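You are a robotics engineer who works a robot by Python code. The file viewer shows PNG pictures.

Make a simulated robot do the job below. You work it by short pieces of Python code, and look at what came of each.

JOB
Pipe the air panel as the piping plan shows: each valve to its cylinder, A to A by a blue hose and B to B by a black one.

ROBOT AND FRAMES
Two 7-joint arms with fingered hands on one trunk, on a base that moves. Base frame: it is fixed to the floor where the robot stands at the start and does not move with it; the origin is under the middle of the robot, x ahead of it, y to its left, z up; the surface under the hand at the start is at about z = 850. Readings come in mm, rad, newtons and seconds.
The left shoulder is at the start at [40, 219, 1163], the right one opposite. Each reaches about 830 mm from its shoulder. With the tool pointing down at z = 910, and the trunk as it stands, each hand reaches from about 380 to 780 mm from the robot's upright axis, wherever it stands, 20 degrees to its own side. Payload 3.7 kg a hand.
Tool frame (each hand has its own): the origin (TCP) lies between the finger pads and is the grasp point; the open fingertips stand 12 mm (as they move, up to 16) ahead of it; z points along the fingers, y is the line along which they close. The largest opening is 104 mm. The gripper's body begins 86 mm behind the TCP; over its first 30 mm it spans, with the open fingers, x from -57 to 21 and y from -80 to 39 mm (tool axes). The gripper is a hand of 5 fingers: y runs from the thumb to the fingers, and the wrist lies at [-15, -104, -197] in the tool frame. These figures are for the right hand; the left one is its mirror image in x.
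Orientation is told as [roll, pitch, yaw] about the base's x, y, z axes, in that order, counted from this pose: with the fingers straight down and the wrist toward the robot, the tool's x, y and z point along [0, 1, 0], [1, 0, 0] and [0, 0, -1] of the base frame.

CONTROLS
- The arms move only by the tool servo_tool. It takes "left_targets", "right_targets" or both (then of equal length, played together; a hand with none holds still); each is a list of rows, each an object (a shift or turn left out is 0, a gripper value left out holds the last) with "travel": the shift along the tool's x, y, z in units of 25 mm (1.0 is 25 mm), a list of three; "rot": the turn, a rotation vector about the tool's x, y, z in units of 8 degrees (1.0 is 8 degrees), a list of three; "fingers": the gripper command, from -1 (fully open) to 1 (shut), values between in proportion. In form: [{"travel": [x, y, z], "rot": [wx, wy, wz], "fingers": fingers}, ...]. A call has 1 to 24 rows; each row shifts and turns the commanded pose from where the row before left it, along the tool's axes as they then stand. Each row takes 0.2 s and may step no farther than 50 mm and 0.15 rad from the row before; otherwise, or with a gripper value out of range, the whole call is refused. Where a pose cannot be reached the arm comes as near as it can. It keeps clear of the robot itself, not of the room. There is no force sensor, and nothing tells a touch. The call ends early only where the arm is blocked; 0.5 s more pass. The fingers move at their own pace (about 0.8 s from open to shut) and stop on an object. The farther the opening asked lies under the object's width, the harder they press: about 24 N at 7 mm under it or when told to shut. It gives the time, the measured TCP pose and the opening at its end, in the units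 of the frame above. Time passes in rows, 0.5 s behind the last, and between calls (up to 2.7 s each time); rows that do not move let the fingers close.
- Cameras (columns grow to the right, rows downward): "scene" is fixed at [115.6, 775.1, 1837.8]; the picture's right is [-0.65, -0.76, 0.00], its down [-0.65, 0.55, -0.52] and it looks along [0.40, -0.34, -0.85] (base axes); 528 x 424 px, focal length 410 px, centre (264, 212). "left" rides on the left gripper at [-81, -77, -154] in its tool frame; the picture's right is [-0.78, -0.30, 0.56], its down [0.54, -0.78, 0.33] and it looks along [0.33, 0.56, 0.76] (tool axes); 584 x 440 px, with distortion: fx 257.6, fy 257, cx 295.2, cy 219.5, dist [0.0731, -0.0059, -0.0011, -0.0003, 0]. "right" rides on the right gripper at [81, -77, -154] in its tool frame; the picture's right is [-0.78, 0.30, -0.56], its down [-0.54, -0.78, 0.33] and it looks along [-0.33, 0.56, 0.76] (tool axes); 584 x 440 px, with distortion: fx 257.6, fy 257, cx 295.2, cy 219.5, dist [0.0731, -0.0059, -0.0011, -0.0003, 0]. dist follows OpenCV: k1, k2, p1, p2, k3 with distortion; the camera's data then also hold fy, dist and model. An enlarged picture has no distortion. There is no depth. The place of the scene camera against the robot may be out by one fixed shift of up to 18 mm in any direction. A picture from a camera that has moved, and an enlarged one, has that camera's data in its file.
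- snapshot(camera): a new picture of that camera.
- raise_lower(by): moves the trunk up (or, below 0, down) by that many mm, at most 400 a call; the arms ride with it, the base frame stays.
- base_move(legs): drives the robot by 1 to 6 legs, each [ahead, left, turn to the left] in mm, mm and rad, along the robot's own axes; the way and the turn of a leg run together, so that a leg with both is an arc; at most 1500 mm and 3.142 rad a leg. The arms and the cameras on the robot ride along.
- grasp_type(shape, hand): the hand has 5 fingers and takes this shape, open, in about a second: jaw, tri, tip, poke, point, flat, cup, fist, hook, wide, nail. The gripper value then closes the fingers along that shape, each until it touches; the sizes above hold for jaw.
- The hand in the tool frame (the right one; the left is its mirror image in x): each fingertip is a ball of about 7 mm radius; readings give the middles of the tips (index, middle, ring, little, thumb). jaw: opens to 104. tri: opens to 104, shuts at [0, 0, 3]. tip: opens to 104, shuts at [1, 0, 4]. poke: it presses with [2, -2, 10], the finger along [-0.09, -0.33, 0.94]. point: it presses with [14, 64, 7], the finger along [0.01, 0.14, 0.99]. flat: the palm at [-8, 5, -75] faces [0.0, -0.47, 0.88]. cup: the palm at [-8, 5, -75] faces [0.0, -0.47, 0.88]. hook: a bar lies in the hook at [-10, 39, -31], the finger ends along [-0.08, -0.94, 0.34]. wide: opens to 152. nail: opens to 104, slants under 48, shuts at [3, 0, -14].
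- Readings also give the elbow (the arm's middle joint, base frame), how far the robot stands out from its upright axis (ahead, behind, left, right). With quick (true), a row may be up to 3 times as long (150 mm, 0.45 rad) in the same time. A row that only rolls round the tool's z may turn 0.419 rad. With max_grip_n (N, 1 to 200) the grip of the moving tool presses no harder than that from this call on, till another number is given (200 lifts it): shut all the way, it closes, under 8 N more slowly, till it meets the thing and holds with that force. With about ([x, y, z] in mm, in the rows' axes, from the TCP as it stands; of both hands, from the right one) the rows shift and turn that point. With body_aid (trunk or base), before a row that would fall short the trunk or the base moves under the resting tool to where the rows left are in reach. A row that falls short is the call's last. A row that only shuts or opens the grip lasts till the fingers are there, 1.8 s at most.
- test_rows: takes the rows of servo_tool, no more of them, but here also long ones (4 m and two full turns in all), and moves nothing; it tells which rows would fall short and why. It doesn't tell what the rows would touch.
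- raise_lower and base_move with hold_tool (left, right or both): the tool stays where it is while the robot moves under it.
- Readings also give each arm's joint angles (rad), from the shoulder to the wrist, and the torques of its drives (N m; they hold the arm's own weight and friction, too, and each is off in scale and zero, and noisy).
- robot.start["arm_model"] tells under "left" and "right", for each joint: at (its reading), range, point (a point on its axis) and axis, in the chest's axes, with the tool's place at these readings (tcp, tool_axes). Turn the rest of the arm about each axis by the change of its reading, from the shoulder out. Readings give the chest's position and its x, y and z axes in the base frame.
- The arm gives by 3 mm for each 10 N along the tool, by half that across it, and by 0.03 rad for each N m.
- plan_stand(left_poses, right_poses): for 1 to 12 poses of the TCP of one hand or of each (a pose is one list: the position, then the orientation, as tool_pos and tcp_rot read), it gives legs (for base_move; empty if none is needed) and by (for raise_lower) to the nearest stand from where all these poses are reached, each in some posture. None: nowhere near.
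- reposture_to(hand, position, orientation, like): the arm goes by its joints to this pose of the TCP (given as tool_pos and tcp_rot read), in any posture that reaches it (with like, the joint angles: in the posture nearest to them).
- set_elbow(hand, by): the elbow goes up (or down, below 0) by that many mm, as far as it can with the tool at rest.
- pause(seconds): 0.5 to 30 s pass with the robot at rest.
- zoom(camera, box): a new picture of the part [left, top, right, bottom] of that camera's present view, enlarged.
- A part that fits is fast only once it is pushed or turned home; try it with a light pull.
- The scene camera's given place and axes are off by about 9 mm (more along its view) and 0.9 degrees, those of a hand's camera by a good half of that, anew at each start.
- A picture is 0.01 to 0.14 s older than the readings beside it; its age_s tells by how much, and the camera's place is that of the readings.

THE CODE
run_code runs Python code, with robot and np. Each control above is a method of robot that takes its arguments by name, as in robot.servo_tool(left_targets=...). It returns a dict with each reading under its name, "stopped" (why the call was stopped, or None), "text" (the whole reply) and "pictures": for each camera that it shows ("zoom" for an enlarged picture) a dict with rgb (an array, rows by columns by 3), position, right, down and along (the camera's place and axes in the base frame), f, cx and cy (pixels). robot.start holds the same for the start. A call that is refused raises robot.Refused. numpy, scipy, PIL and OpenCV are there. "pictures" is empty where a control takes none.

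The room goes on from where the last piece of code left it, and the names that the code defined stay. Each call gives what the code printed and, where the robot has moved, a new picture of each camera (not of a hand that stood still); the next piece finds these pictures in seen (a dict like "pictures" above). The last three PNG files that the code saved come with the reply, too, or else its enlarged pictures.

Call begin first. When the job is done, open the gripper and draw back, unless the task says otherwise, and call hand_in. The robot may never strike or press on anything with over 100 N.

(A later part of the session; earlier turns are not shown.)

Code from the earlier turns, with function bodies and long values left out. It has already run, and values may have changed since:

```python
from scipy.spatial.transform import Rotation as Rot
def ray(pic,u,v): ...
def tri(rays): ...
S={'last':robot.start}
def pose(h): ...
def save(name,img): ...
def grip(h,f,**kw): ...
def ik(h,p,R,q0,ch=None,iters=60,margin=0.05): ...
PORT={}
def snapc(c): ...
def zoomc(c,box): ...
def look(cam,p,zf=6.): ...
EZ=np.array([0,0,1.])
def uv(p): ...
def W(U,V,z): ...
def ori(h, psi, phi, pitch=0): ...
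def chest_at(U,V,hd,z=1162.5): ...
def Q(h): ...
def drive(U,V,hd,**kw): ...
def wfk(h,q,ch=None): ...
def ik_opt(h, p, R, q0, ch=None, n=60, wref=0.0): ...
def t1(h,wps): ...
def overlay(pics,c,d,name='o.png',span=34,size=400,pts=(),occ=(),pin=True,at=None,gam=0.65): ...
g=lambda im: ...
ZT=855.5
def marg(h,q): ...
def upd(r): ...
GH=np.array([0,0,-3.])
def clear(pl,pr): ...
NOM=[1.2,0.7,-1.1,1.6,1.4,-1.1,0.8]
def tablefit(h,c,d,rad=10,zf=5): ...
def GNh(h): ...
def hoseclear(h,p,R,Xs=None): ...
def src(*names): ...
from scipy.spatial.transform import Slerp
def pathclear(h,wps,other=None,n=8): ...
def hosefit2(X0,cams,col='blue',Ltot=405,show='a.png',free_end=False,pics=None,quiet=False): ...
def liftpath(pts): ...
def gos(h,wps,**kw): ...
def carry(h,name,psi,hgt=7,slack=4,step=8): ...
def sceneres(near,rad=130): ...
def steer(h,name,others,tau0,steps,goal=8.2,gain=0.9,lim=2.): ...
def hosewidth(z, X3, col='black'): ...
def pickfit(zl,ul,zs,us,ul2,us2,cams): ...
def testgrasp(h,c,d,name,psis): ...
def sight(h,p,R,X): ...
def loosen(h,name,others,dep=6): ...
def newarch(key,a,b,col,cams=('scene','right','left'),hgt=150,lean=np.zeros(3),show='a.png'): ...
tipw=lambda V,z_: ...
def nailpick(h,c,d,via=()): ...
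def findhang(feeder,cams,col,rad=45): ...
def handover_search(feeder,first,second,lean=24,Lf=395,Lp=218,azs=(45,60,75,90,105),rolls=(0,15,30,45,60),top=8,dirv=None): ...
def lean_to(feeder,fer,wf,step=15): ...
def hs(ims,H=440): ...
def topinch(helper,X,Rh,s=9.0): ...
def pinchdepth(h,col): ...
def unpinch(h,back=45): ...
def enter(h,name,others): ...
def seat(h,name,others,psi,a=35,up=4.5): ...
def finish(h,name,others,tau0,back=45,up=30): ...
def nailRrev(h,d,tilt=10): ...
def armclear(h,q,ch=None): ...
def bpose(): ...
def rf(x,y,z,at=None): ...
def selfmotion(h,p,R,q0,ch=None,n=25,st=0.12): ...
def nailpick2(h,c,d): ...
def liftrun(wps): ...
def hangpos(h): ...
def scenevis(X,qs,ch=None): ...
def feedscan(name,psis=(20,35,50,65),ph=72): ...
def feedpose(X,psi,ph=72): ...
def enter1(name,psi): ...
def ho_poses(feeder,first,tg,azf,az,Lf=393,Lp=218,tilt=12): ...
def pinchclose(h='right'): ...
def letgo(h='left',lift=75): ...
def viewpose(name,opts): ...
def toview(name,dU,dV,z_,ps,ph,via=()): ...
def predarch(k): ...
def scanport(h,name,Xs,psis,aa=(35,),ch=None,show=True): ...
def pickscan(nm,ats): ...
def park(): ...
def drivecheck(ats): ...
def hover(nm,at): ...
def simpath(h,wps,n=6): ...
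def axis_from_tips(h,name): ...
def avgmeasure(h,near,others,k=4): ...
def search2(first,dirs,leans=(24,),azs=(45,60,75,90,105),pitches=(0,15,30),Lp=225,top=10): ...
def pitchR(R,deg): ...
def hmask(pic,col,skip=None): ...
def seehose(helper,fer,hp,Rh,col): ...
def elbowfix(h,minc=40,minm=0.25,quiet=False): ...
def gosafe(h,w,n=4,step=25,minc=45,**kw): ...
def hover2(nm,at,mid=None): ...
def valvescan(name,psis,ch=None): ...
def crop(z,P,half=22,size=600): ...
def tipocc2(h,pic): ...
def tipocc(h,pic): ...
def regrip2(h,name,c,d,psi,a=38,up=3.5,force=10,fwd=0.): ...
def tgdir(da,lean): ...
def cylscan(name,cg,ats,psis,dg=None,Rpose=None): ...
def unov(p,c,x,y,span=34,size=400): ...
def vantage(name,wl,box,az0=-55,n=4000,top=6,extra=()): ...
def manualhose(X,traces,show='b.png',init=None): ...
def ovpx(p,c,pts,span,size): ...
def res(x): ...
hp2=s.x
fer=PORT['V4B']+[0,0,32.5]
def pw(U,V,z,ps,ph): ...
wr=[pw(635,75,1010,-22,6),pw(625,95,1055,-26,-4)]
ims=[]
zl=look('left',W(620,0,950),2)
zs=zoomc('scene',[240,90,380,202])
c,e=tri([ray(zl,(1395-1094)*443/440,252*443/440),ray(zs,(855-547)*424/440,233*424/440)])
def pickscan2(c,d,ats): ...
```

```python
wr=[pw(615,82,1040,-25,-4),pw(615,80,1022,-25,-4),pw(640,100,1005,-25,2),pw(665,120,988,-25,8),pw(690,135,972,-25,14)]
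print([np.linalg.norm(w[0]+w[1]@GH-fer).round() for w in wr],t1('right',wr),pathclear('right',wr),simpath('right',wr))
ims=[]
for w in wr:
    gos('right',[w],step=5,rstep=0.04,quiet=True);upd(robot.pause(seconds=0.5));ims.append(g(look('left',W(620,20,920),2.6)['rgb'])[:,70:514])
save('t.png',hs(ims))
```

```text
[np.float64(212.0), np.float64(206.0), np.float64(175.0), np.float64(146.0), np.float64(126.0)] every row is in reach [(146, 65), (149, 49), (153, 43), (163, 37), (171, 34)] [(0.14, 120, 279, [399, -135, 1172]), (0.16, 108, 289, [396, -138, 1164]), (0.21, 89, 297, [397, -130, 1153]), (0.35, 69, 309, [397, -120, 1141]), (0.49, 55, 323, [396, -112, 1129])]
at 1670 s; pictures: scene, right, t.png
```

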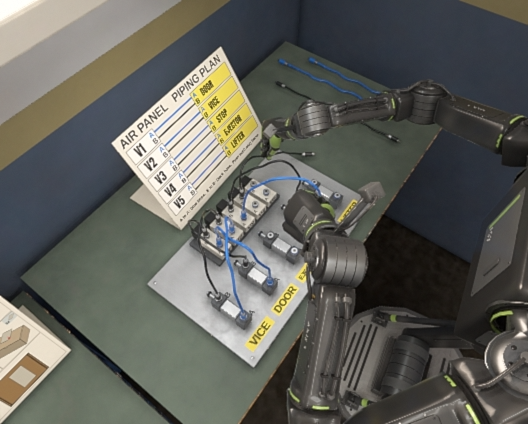

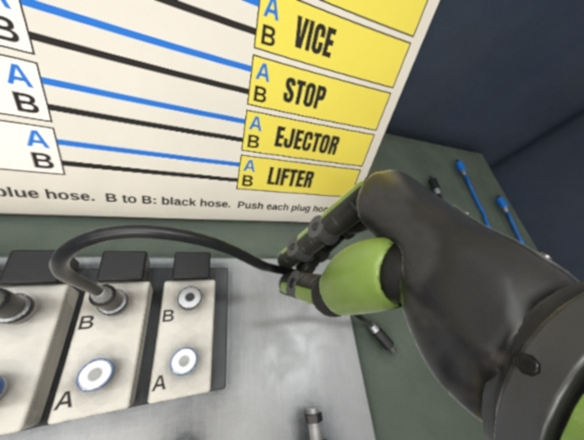

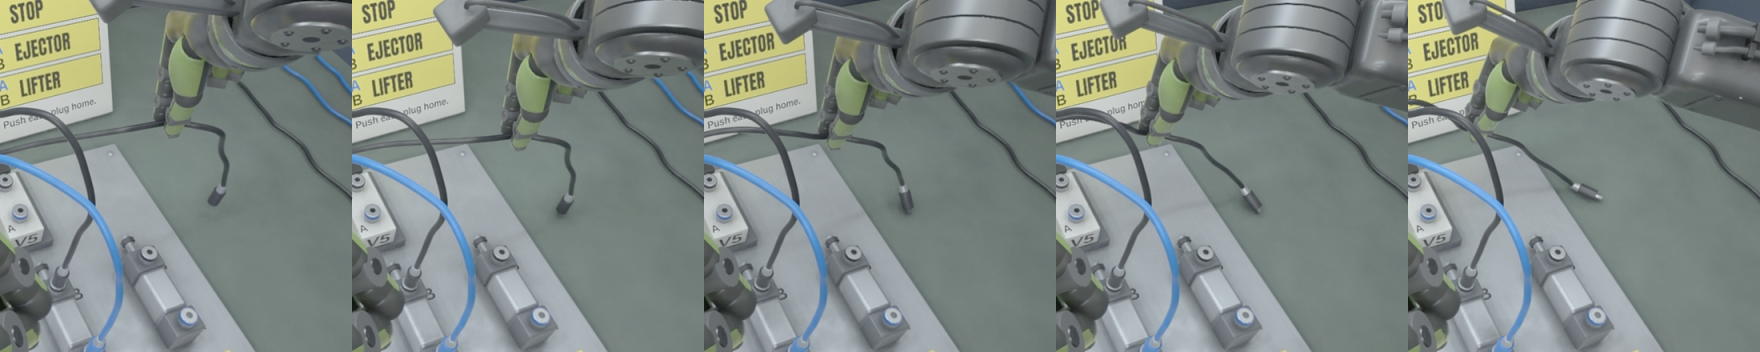

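```python
wr=[pw(682,112,948,-22,24),pw(668,85,932,-20,28),pw(660,68,925,-20,30)]
print([np.linalg.norm(w[0]+w[1]@GH-fer).round() for w in wr],t1('right',wr),pathclear('right',wr),simpath('right',wr))
ims=[]
for w in wr:
    gos('right',[w],step=5,rstep=0.04,quiet=True);upd(robot.pause(seconds=0.5));ims.append(g(look('left',W(620,0,900),2.6)['rgb'])[:,70:514])
save('t.png',hs(ims))
```

```text
[np.float64(145.0), np.float64(174.0), np.float64(192.0)] every row is in reach [(184, 36), (217, 44), (238, 70)] [(0.65, 61, 347, [364, -161, 1108]), (0.86, 96, 380, [338, -195, 1104]), (0.83, 129, 403, [323, -212, 1104])]
at 1678 s; pictures: scene, right, t.png
```

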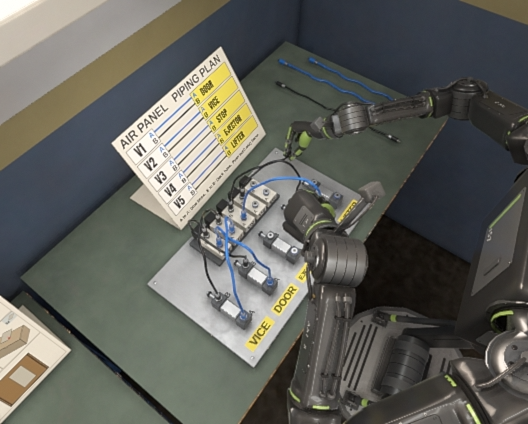

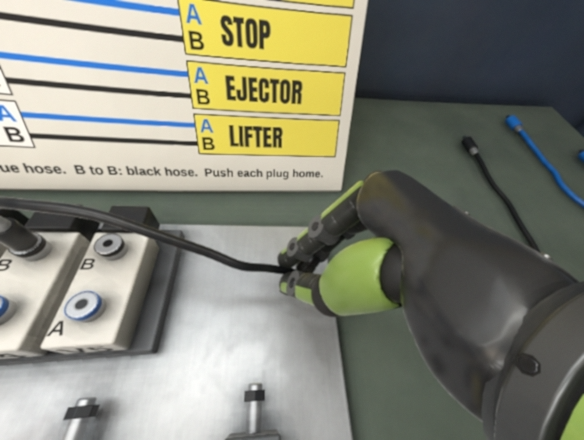

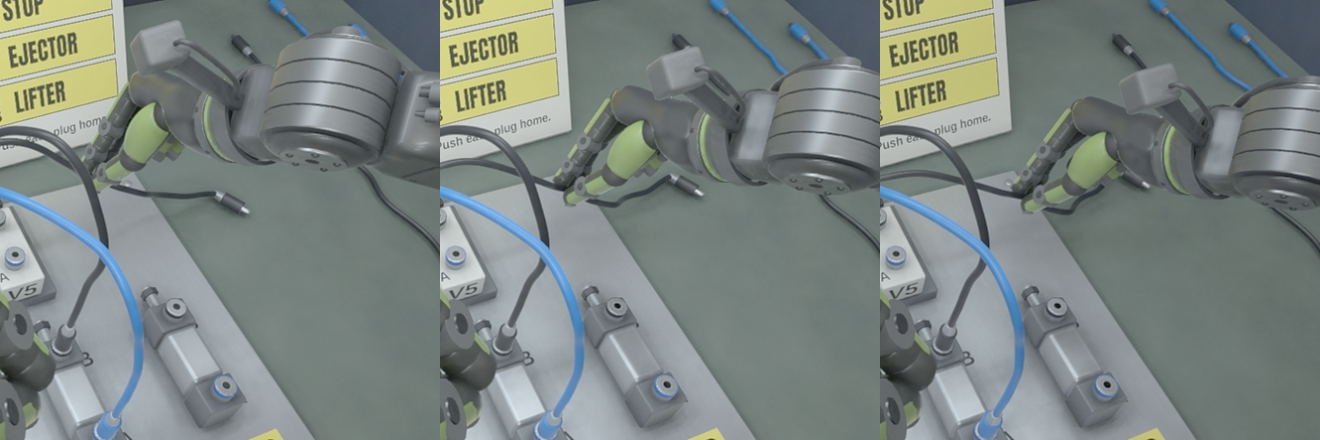

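```python
gos('right',[pw(660,72,940,-18,30)],step=5,rstep=0.04,quiet=True)
grip('right',0.1,max_grip_n=8);upd(robot.pause(seconds=1.0));ims=[g(look('left',W(620,0,900),2.6)['rgb'])[:,70:514]]
pR,RR=pose('right');gos('right',[(pR-RR[:,2]*30+[0,0,15],RR)],step=6);ims.append(g(look('left',W(620,0,900),2.6)['rgb'])[:,70:514]);ims.append(g(look('scene',W(650,50,950),4)['rgb']))
save('t.png',hs(ims))
```

```text
right at [625.  207.5 978.5] err [-0.5   0.07 -0.27] [-0.01 -0.11 -0.46] w 46.7
at 1683 s; pictures: scene, right, t.png
```

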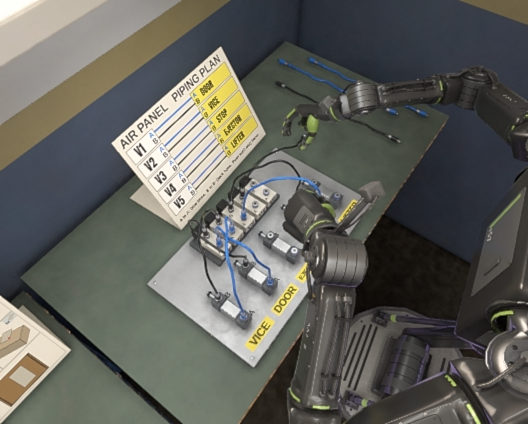

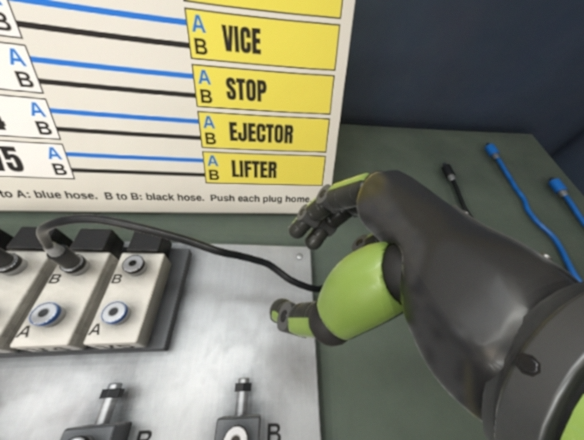

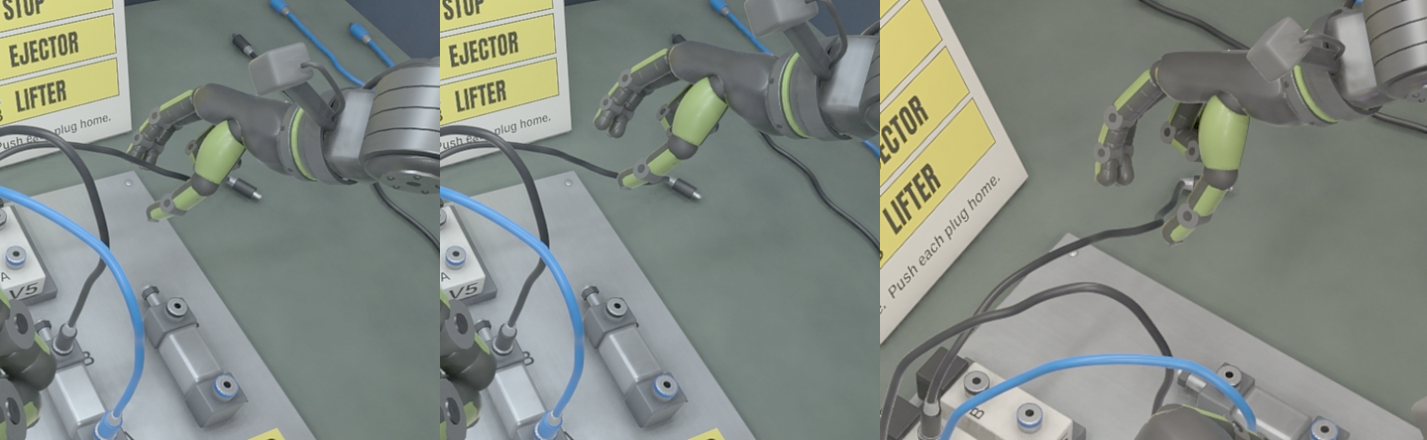

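```python
pR,RR=pose('right');gos('right',[(pR+W(-10,-30,90),RR),(W(560,-140,1150),ori('right',-10,35))],step=18)
zl=look('left',W(650,-60,856),6);zs=look('scene',W(650,-60,856),6);zr=look('right',W(650,-60,856),4)
save('t.png',hs([g(z['rgb']) for z in (zl,zs,zr)]));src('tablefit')
```

```text
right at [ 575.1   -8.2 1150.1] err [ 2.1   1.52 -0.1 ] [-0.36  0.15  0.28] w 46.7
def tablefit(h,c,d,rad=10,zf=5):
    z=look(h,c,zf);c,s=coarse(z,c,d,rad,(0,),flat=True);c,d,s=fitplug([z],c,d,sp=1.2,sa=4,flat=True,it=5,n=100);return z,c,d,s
at 1687 s; pictures: scene, right, t.png
```

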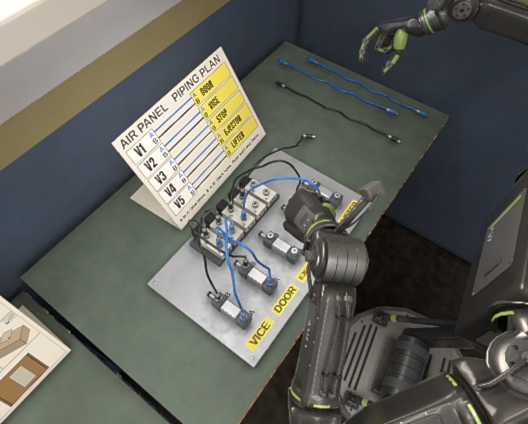

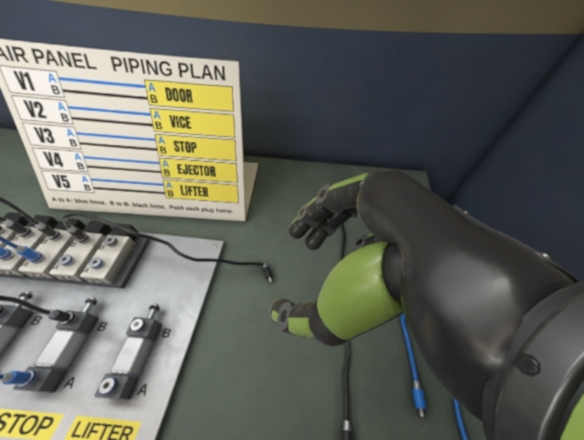

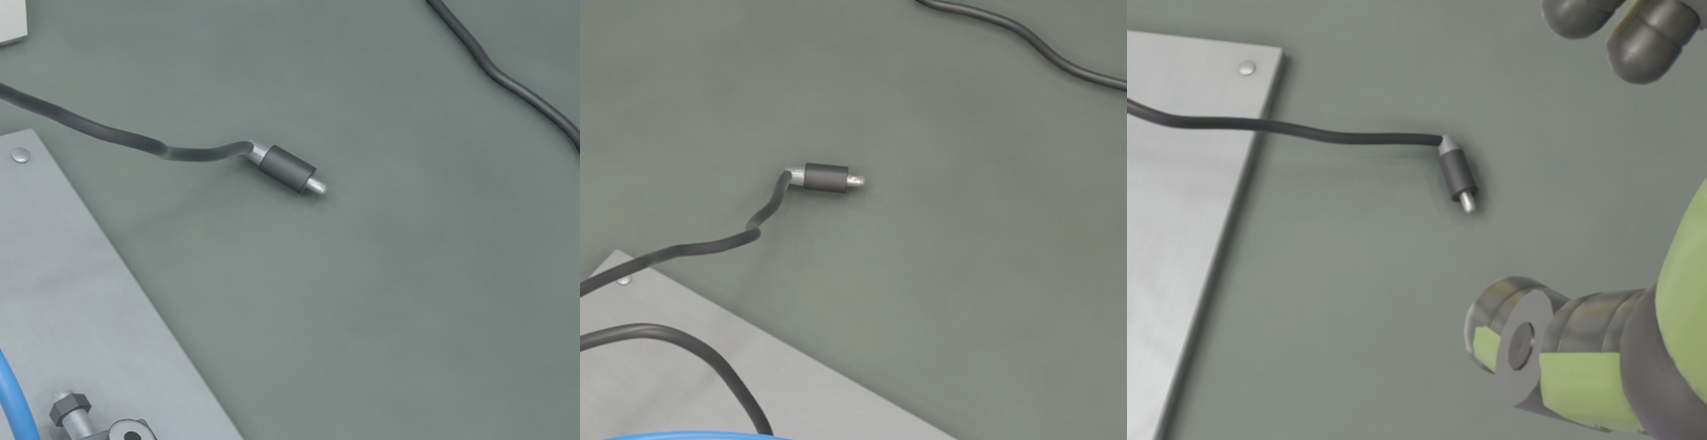

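```python
k=443/440;k2=424/440
c,e=tri([ray(zl,288*k,170*k),ray(zs,(826-580)*k2,178*k2),ray(zr,(1459-1127)*k,174*k)]);tp,e2=tri([ray(zl,324*k,190*k),ray(zs,(863-580)*k2,182*k2),ray(zr,(1470-1127)*k,210*k)])
d=(tp-c)/np.linalg.norm(tp-c);print(uv(c),uv(d),np.round(e,1),np.linalg.norm(c-fer))
d[2]=0;d/=np.linalg.norm(d);c[2]=ZT;S['cd']=(c.copy(),d.copy())
pickscan2(c,d,[(35,108,-10),(35,108,-22),(35,108,-30),(20,108,-15),(35,140,-22),(35,108,-15,1190)])
```

```text
[678.29 -75.38 855.75] [-0.89 -0.45  0.03] [0.4 0.8 0.7] 344.1918273889611
(35, 108, -10) hand 137 []
(35, 108, -22) hand 137 [(0.28, 36, 1038), (0.35, 24, 1040), (0.41, 13, 1045), (0.5, -1, 1058), (0.58, -13, 1082), (0.62, -7, 1112), (0.62, 9, 1144), (0.47, 29, 1172), (0.2, 48, 1193)]
(35, 108, -30) hand 137 [(0.41, 30, 1006), (0.49, 13, 1008), (0.58, -2, 1015), (0.65, -16, 1026), (0.75, -31, 1048), (0.84, -37, 1083), (0.88, -20, 1123), (0.7, 10, 1162), (0.35, 37, 1199)]
(20, 108, -15) hand 137 []
(35, 140, -22) hand 137 [(0.22, 33, 1065), (0.17, 42, 1067), (0.12, 51, 1071), (0.4, 6, 1081), (0.46, -1, 1100), (0.48, 6, 1122), (0.47, 17, 1144), (0.42, 31, 1163), (0.16, 44, 1177)]
(35, 108, -15, 1190) hand 137 [(0.17, 36, 1040), (0.22, 27, 1041), (0.31, 12, 1051), (0.38, 2, 1069), (0.42, -1, 1092), (0.42, 8, 1117), (0.4, 22, 1139), (0.26, 36, 1157)]
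at 1687 s; pictures: none, as the robot has not moved
```

```python
c,d=S['cd'];Rn=nailRrev('left',d);pn=c-Rn@GNh('left')
pickscan2(c,d,[(38,104,-24),(30,104,-26),(20,104,-26),(10,104,-30)])
def arcposes(pts):
    out=[]
    for az,el,r,ps,ph in pts:
        P=fer+r*(W(np.cos(np.radians(az)),np.sin(np.radians(az)),0)*np.cos(np.radians(el))+EZ*np.sin(np.radians(el)));R_=ori('left',ps,ph)
        out.append((P-R_@(GNh('left')+[21,0,0]),R_))
    return out
arc=arcposes([(264,-5,345,-52,5),(256,8,360,-38,18),(250,25,370,-22,35),(243,42,378,-8,50),(232,58,385,10,62),(205,70,388,30,68)])
for at in [(30,104,-26)]:
    ch=chest_at(*at,1230);q=sorted(selfmotion('left',pn,Rn,ik_opt('left',pn,Rn,np.array(NOM),ch)[0],ch),key=lambda q:wfk('left',q,ch)[2][3][2])[-5]
    for w in [(pn+[0,0,60],Rn)]+arc:
        q,ok=ik(h:='left',*w,q,ch);print(uv(w[0]).round(),ok,round(marg('left',q),2),armclear('left',q,ch),hoseclear('left',*w).min())
h='right'
```

```text
(38, 104, -24) hand 137 [(0.32, 33, 1024), (0.4, 19, 1026), (0.47, 7, 1032), (0.56, -10, 1046), (0.66, -25, 1074), (0.71, -18, 1109), (0.71, 3, 1145), (0.47, 28, 1178), (0.19, 51, 1203)]
(30, 104, -26) hand 137 [(0.36, 34, 1023), (0.43, 20, 1025), (0.51, 7, 1031), (0.57, -4, 1041), (0.66, -17, 1060), (0.73, -23, 1092), (0.76, -8, 1127), (0.65, 16, 1162), (0.33, 41, 1192)]
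(20, 104, -26) hand 137 [(0.35, 39, 1033), (0.43, 26, 1035), (0.49, 14, 1040), (0.55, 4, 1048), (0.63, -7, 1065), (0.71, -14, 1094), (0.73, -1, 1126), (0.67, 18, 1158), (0.36, 39, 1185), (0.12, 57, 1203)]
(10, 104, -30) hand 137 [(0.41, 42, 1025), (0.33, 57, 1027), (0.26, 71, 1032), (0.19, 85, 1041), (0.13, 96, 1052), (0.76, -15, 1072), (0.82, -14, 1105), (0.84, 3, 1139), (0.56, 26, 1171), (0.27, 48, 1197)]
[683. -73. 901.] True 0.39 ([87, 63], [473, 230, 1230]) 143
[634. -96. 901.] True 0.37 ([92, 69], [474, 233, 1236]) 143
[ 586. -106.  985.] True 0.25 ([171, 122], [465, 258, 1315]) 150
[ 562.  -80. 1098.] True 0.27 ([229, 158], [442, 337, 1366]) 161
[ 555.  -16. 1201.] True 0.32 ([222, 192], [402, 438, 1365]) 169
[ 564.   75. 1279.] True 0.27 ([218, 218], [353, 517, 1324]) 169
[ 575.  184. 1320.] True 0.17 ([210, 211], [320, 555, 1265]) 185
at 1687 s; pictures: none, as the robot has not moved
```

```python
park();drivecheck([(27,150,-8),(20,106,-26)])
```

```text
[(457, 336), (250, 233)]
[(231, 117), (231, 159)]
left relax [ 1.54  0.75 -0.68  1.56  1.62 -1.78  0.19] -> [ 1.94  0.92 -1.32  1.55  1.94 -1.45  0.12] aim [ 1.96  0.93 -1.36  1.56  1.96 -1.43  0.11] dz 72
[ 1.07  0.77 -0.07  2.09  1.35 -1.74  1.34] [548.0, 293.0, 532.0, 515.0]
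(27, 150, -8) [('left', [527.0, 282.0, 1272.0], 'minV', 244, 'arm', 247, 'hand', 171), ('right', [433.0, -107.0, 1289.0], 'minV', -400, 'arm', 487, 'hand', 378)]
(20, 106, -26) [('left', [536.0, 77.0, 1272.0], 'minV', 31, 'arm', 163, 'hand', 211), ('right', [326.0, -263.0, 1289.0], 'minV', -479, 'arm', 574, 'hand', 534)]
at 1695 s; pictures: scene, right, left
```

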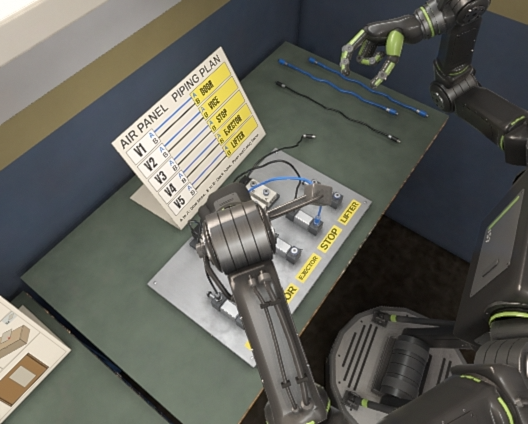

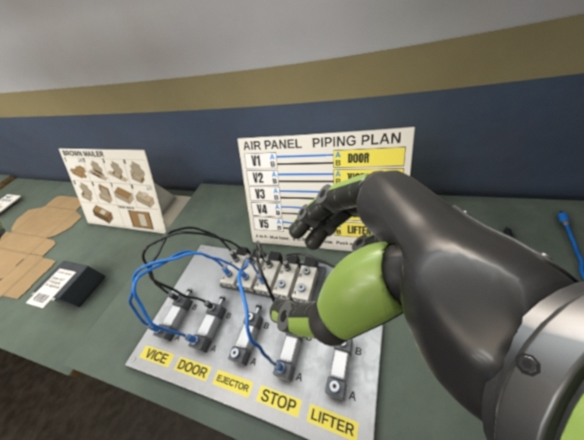

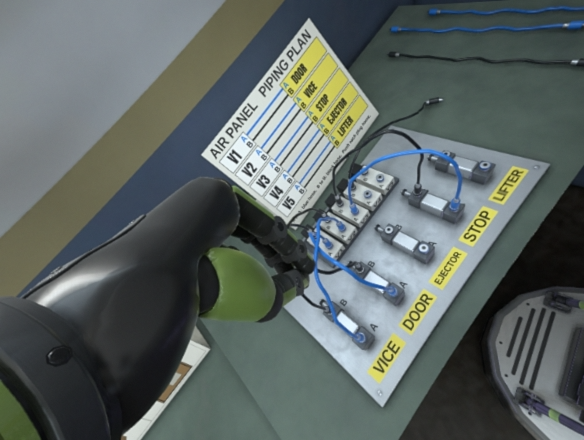

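```python
drive(27,150,-8);r=drive(20,106,-26)
upd(robot.grasp_type(shape='nail',hand='left'));grip('left',0.55)
c,d=S['cd'];Rn=nailRrev('left',d);wps=[(W(630,-60,1130),ori('left',-58,0)),(c+[0,0,60]-Rn@GNh('left'),Rn)]
print(t1('left',wps+[(c-Rn@GNh('left'),Rn)]),pathclear('left',wps))
gosafe('left',wps[0],2,30);gosafe('left',wps[1],4,minc=50)
z,c,d,s=tablefit('left',c,d,14);print(uv(c),uv(d),s);overlay([z],c,d,size=450,span=50)
```

```text
base [ 26.99 151.57] -8.0 None
base [ 19.38 104.45] -26.2 None
every row is in reach [(247, 203), (247, 143)]
[ 629.  -59. 1129.] [ 1.74  0.56 -1.52  1.31  1.54 -1.12  0.22] ([143, 149], [466, 299, 1276])
 elbow up 57: clearance 26 -> 65
[683. -74. 901.] [ 1.59  0.34 -2.16  1.    1.72 -0.44  0.02] ([85, 65], [466, 225, 1225])
[679.71 -74.77 855.5 ] [-0.87 -0.49  0.  ] [0.3]
at 1711 s; pictures: scene, right, left, o.png
```

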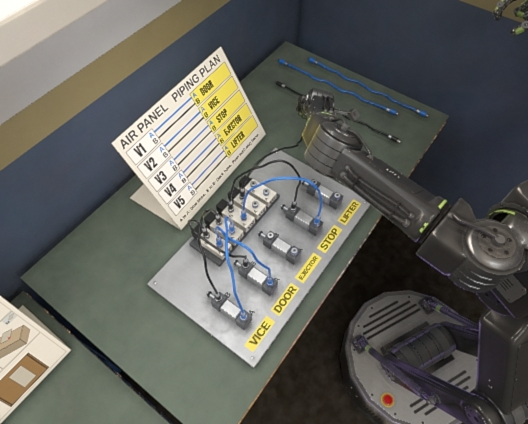

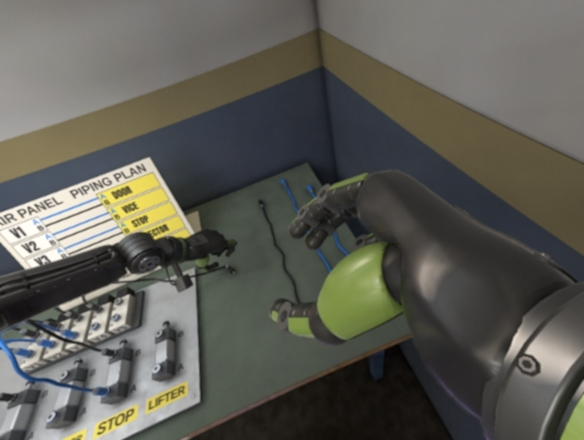

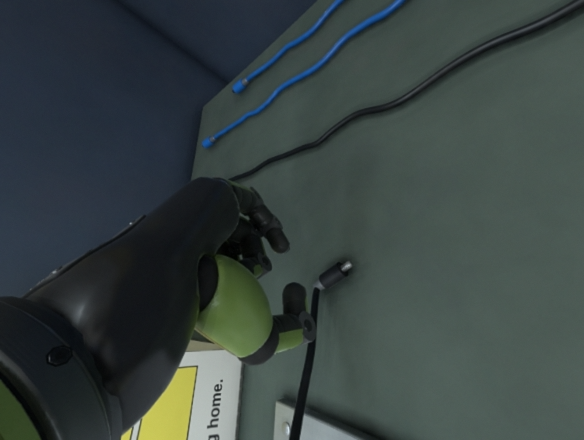

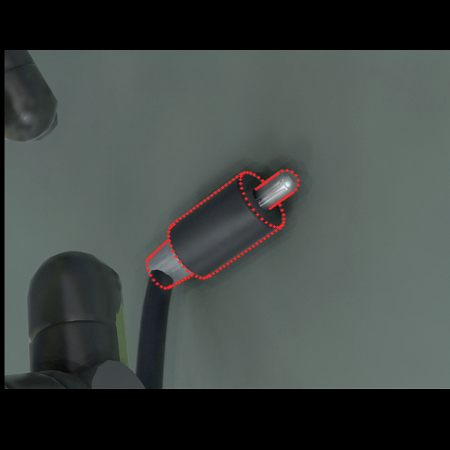

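```python
nailpick2('left',c,d);print(armclear('left',Q('left')),Q('left'))
```

```text
left at [684.   90.3 870.1] err [-1.6  -2.3   1.39] [-0.21  0.23 -0.04] w 24.0
[680.14 -74.5  855.5 ] [-0.88 -0.48  0.  ] [0.33] ([68, 51], [465, 221, 1206])
above [-0.09  0.28 -6.27] 862.3 [0.34]
down at 857.7
w 9.8
w 8.9 [-3.3, 11.0, -12.4] [-3.4, -12.6, -15.7]
([66, 50], [465, 223, 1205]) [ 1.53  0.33 -2.13  0.97  1.58 -0.45  0.15]
at 1718 s; pictures: scene, left, t.png
```

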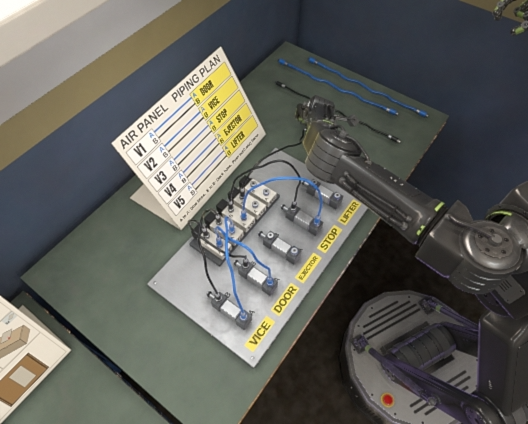

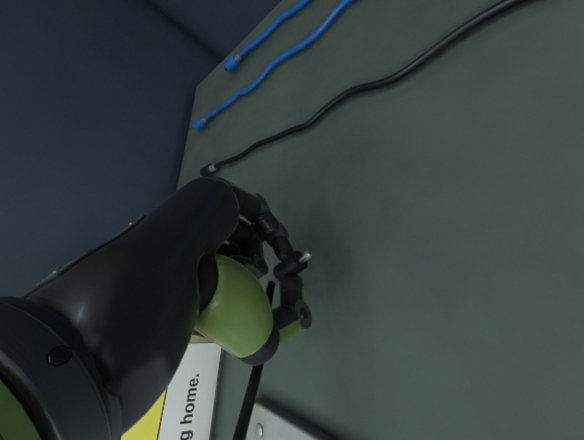

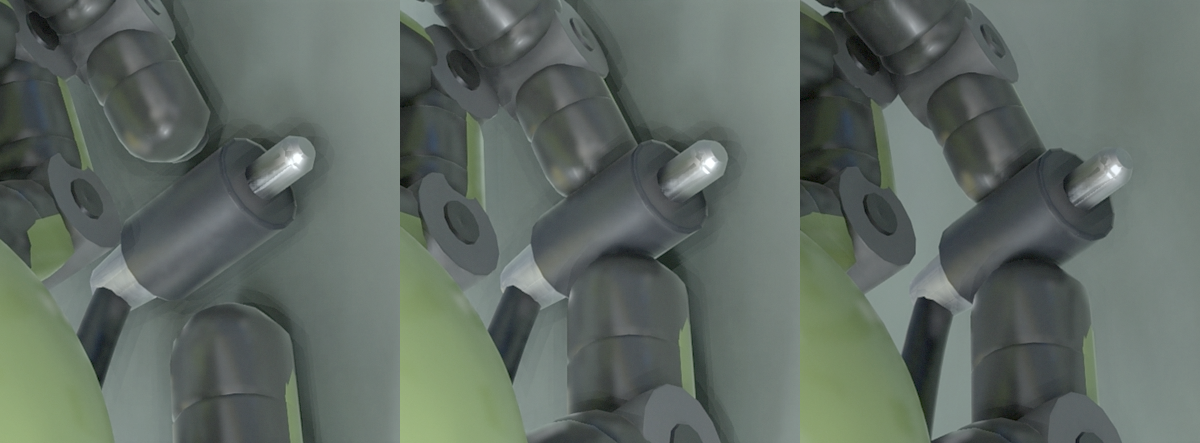

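```python
arc=arcposes([(264,-3,345,-52,5),(256,10,358,-38,18),(250,25,368,-22,35),(243,42,376,-8,50),(235,58,382,8,62)])
print(t1('left',arc),simpath('left',arc));liftrun(arc)
```

```text
every row is in reach [(0.45, 52, 451, [469, 241, 1228]), (0.43, 75, 395, [465, 280, 1291]), (0.44, 118, 384, [448, 354, 1323]), (0.47, 150, 390, [409, 445, 1323]), (0.34, 181, 440, [362, 511, 1297])]
[632. -98. 912.] 8.9 [ 1.62  0.38 -2.11  1.15  1.67 -0.48  0.41] ([91, 71], [469, 239, 1232])
[ 586. -102.  997.] 8.8 [ 1.84  0.5  -2.13  1.49  1.48 -0.52  1.03] ([151, 114], [464, 281, 1289])
[ 563.  -77. 1098.] 8.8 [ 1.97  0.73 -2.03  1.79  1.27 -0.58  1.59] ([178, 145], [448, 357, 1317])
[ 556.  -12. 1199.] 8.8 [ 2.1   1.02 -1.92  2.04  1.18 -0.7   1.93] ([173, 184], [409, 447, 1315])
[ 572.   68. 1275.] 8.8 [ 2.23  1.27 -1.83  2.16  1.12 -0.85  2.13] ([185, 191], [367, 509, 1294])
at 1727 s; pictures: scene, left, t.png
```

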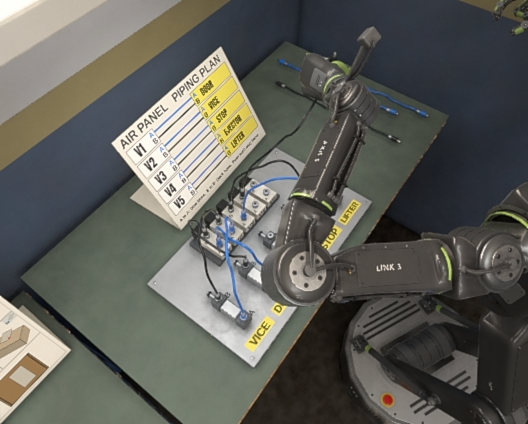

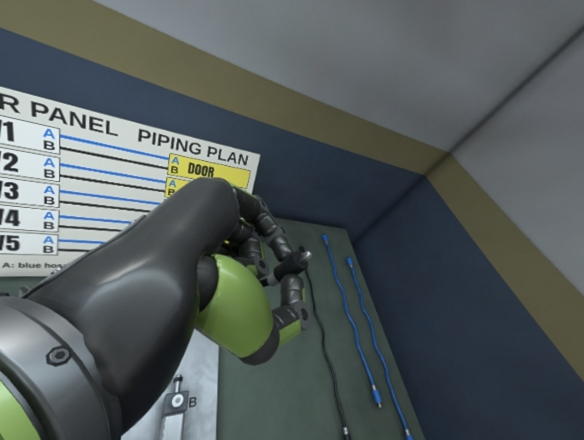

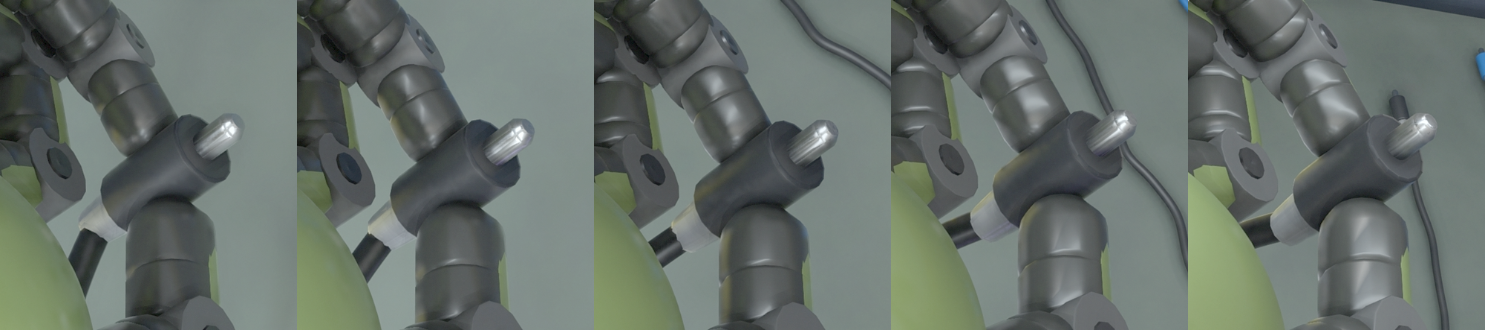

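```python
drive(26,150,-10,hold_tool='left');print(uv(pose('left')[0]),S['last']['left_grip_width'],clear(pose('left'),pose('right'))[0])
tg=tgdir(178,15);fer,wf,hp,Rh=ho_poses('left','V4B',tg,-45,100,390,224);Rh=pitchR(Rh,6)
w1=arcposes([(215,69,386,28,66)]);print(t1('left',w1+[wf]),simpath('left',w1+[wf]))
gos('left',w1+[wf],step=12,rstep=0.06)
drive(33,198,10,hold_tool='left');print(uv(pose('left')[0]),S['last']['left_grip_width'],clear(pose('left'),pose('right'))[0],Q('left'),armclear('left',Q('left')))
```

```text
base [ 25.32 151.04] -9.9 None
[ 571.8    68.71 1275.  ] 8.8 202
every row is in reach [(0.43, 234, 356, [318, 554, 1352]), (0.05, 204, 409, [302, 598, 1284])]
left at [ 521.2  379.1 1339.6] err [-1.64 -0.75 -1.53] [ 0.22  0.28 -0.06] w 8.8
base [ 37.29 202.67] 10.3 None
[ 594.57  247.08 1338.9 ] 8.8 138 [ 1.83  0.47 -1.57  1.97  0.16 -1.18  3.01] ([267, 213], [291, 591, 1302])
at 1738 s; pictures: scene, right, left
```

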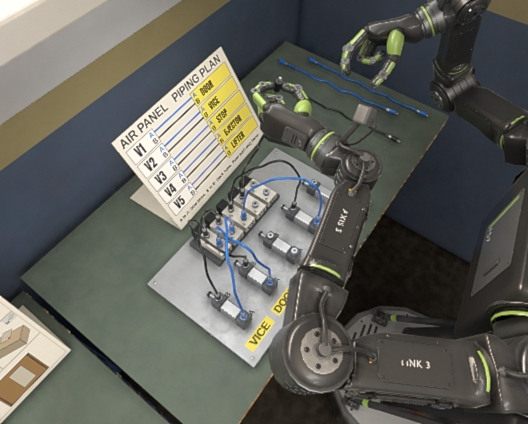

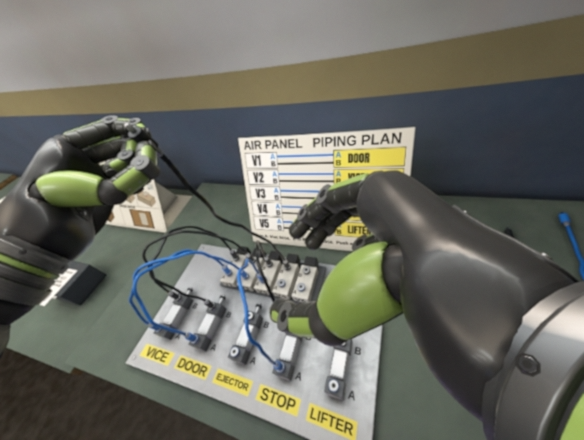

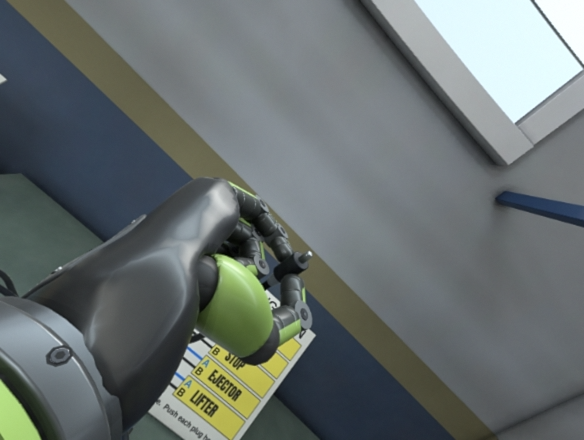

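```python
upd(robot.set_elbow(hand='left',by=-160.));print(Q('left'),armclear('left',Q('left')),S['last']['left_grip_width'])
grip('right',0.25)
wr=[(W(620,110,1200),Slerp([0,1],Rot.from_matrix([pose('right')[1],Rh]))(0.7).as_matrix())];print(t1('right',wr),pathclear('right',wr));gos('right',wr,step=25)
X=seehose('right',fer,hp,Rh,'black');print(Q('right'),uv(np.array(S['last']['right_elbow'])))
```

```text
[ 1.27  0.3  -0.94  1.97  0.04 -1.24  2.38] ([152, 148], [315, 547, 1148]) 8.8
every row is in reach [(137, 136)]
right at [ 578.3  250.3 1199.5] err [-0.55  0.12  0.5 ] [ 0.13 -0.32  0.12] w 39.3
clear [(141, 85)]
[[686, 257, 944], [674, 255, 966], [658, 253, 985], [646, 258, 1007], [640, 267, 1030], [642, 273, 1056], [650, 277, 1084], [655, 281, 1112], [656, 281, 1138], [645, 284, 1161], [631, 290, 1182], [616, 294, 1202], [609, 290, 1225], [603, 284, 1248], [599, 278, 1272], [595, 268, 1297], [588, 259, 1320]]
[ 0.61  0.25 -0.03  1.65  1.38 -1.    0.51] [314.46 -53.9  985.  ]
at 1747 s; pictures: scene, right, b.png
```

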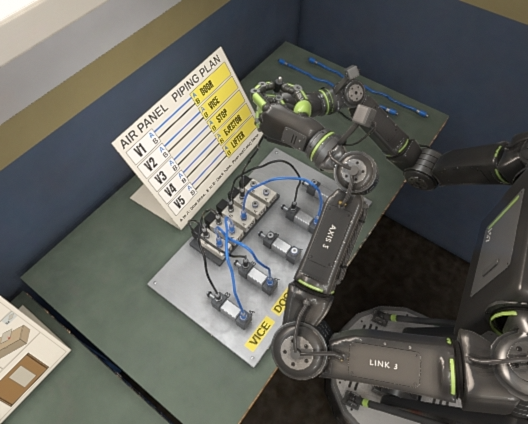

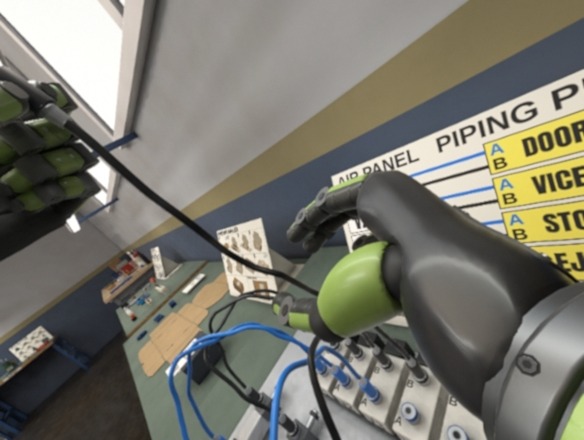

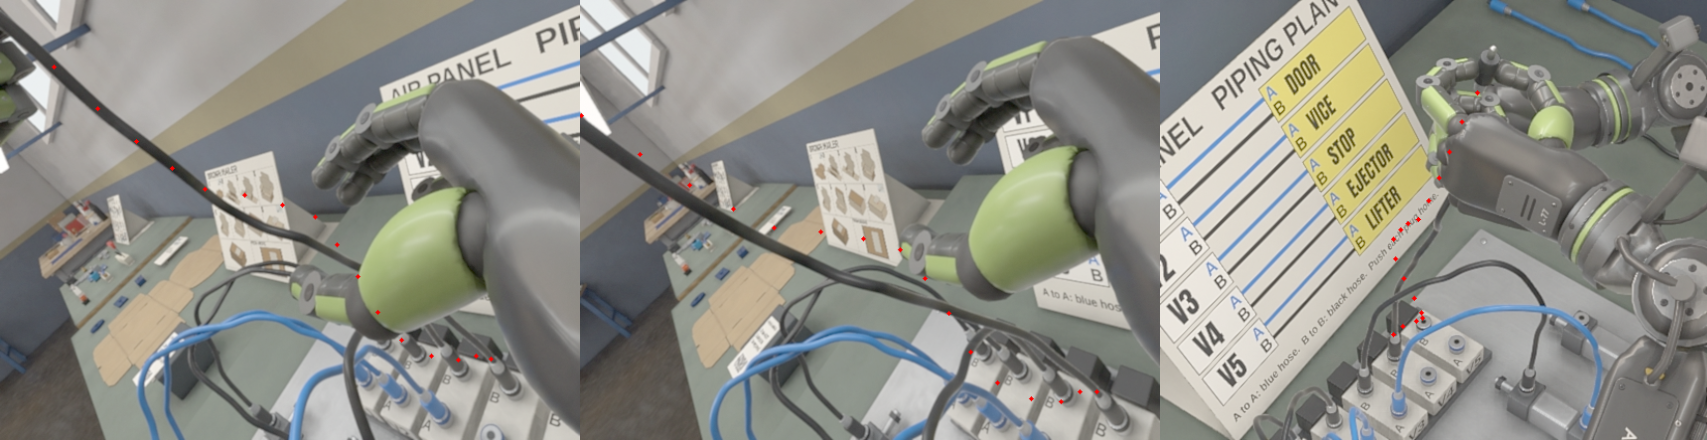

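```python
X=manualhose(X,[[(3,22),(52,68),(95,112),(135,143),(170,168),(205,194),(240,217),(270,232),(300,241),(330,257),(355,274)],
 [(584,127),(630,157),(680,190),(730,222),(780,250),(820,270),(855,283),(890,290),(930,300),(970,315),(1010,328),(1045,342),(1080,368),(1098,390)],
 [(1446,200),(1438,226),(1426,248),(1411,268),(1400,288),(1396,310),(1394,332)]])
```

```text
[[686, 257, 944], [686, 253, 968], [683, 251, 993], [679, 251, 1017], [671, 253, 1041], [662, 257, 1063], [652, 262, 1086], [642, 265, 1108], [634, 265, 1131], [623, 266, 1154], [614, 270, 1176], [608, 272, 1200], [603, 272, 1224], [599, 272, 1248], [595, 270, 1272], [592, 264, 1296], [588, 259, 1320]] 395.38827481947993
at 1747 s; pictures: b.png
```

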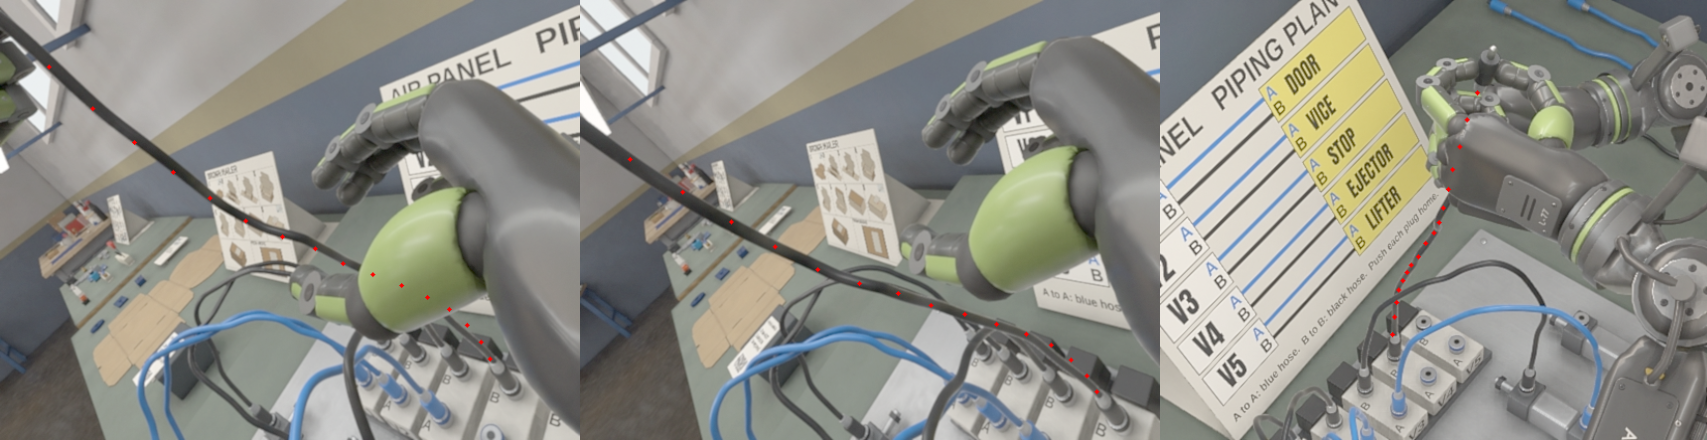

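```python
upd(robot.set_elbow(hand='right',by=70.))
Rh2=topinch('right',X,Rh,9.5)
pinchdepth('right','black')
```

```text
[ 618.72  268.03 1164.92] [(115, 38)]
right at [ 540.3  406.4 1164.8] err [-1.41  0.24 -0.35] [ 0.08  0.14 -0.06] w 39.3
[(np.float64(6.05), array([-7.5,  1.8, -3.7])), (np.float64(5.66), array([ 0.1,  0.3, -3.1])), (np.float64(5.76), array([ 8. , -0.5, -2.7]))]
at 1750 s; pictures: scene, right, t.png
```

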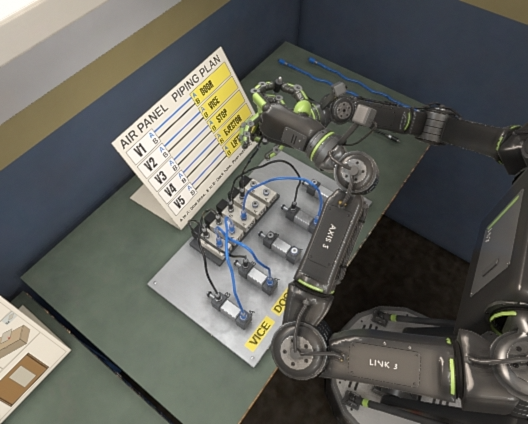

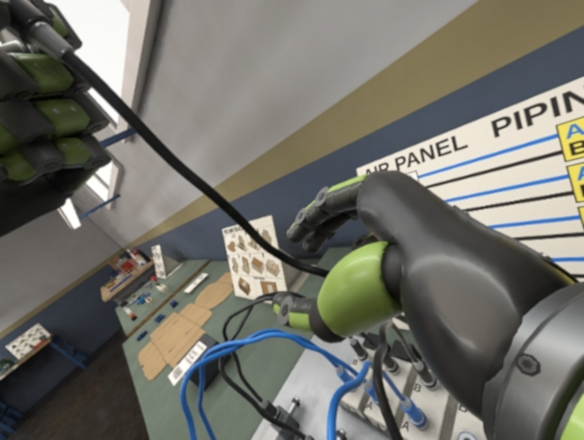

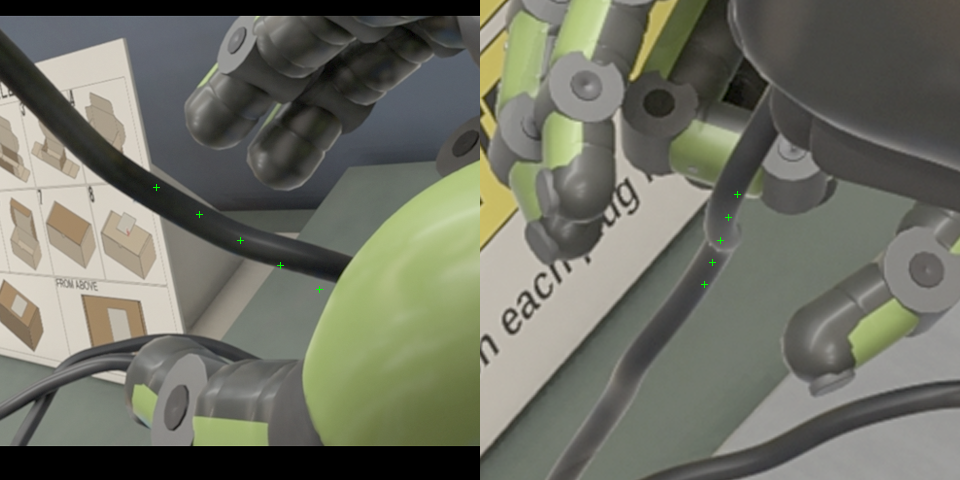

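```python
pinchclose()
```

```text
0.0 [[8.8, 1.8, 3.1], [-8.6, -1.4, 3.5], [-25.5, -6.3, -63.7], [-36.8, -8.4, -68.8], [-0.2, -10.2, 4.1]]
at 1753 s; pictures: scene, right, t.png
```

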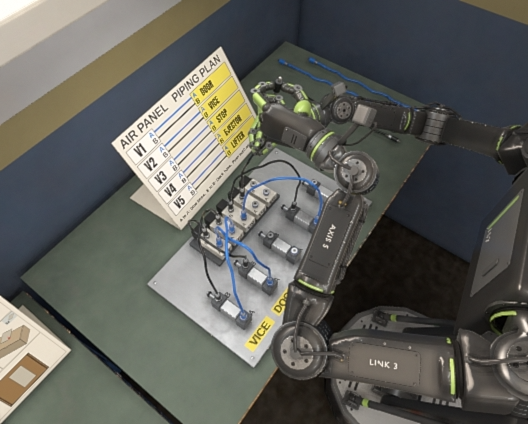

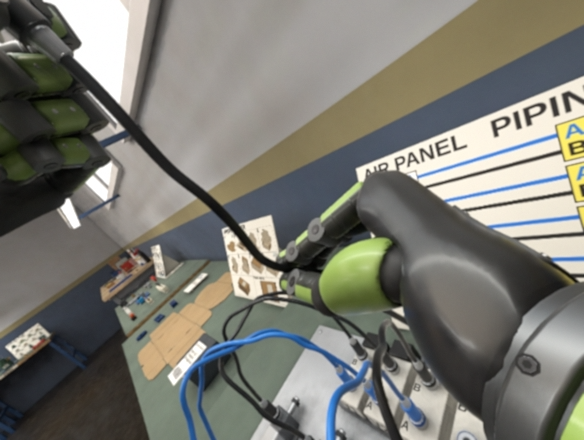

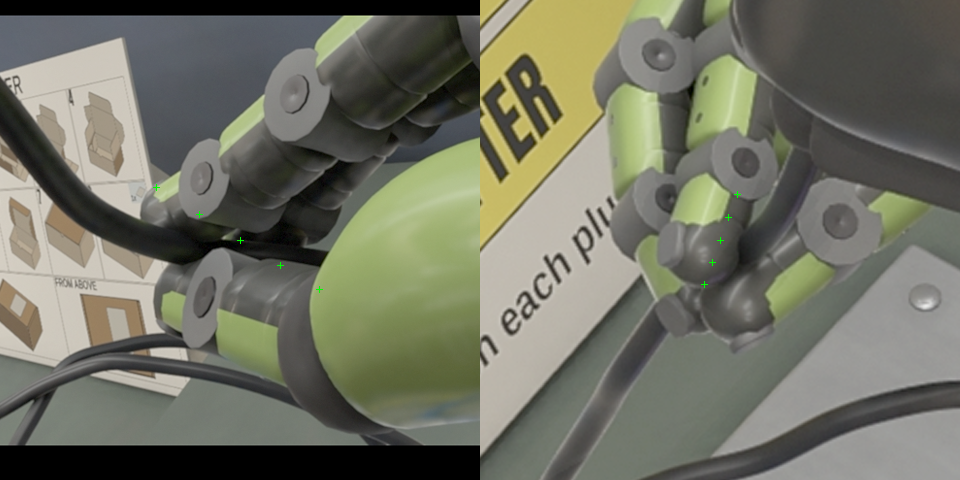

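```python
def leanmore(da,deg):
    pp=pose('right')[0];pL,RL=pose('left');ax=np.cross(EZ,W(np.cos(np.radians(da)),np.sin(np.radians(da)),0));dR=Rot.from_rotvec(ax*np.radians(deg)).as_matrix()
    w=(pp+dR@(pL-pp)*0.99,dR@RL);print(uv(w[0]),t1('left',[w]),pathclear('left',[w]),simpath('left',[w]));gos('left',[w],step=10,rstep=0.05)
leanmore(160,16)
a1=letgo()
upd(robot.grasp_type(shape='tri',hand='left'));grip('left',0.25)
zs=zoomc('scene',[240,120,360,216]);save('t.png',hs([a1,g(zs['rgb']),g(snapc('right')['rgb'])]))
print(uv(pose('left')[0]))
```

```text
[ 549.93  263.96 1325.99] every row is in reach [(113, 177)] [(0.38, 143, 177, [279, 564, 1083])]
left at [ 473.7  385.1 1326.9] err [ 0.27 -1.1  -0.91] [0.   0.27 0.04] w 8.8
left at [ 438.   381.1 1393. ] err [-0.18  0.44  0.75] [ 0.1  -0.18 -0.15] w 29.3
[ 514.25  269.36 1392.9 ]
at 1766 s; pictures: scene, left, t.png
```

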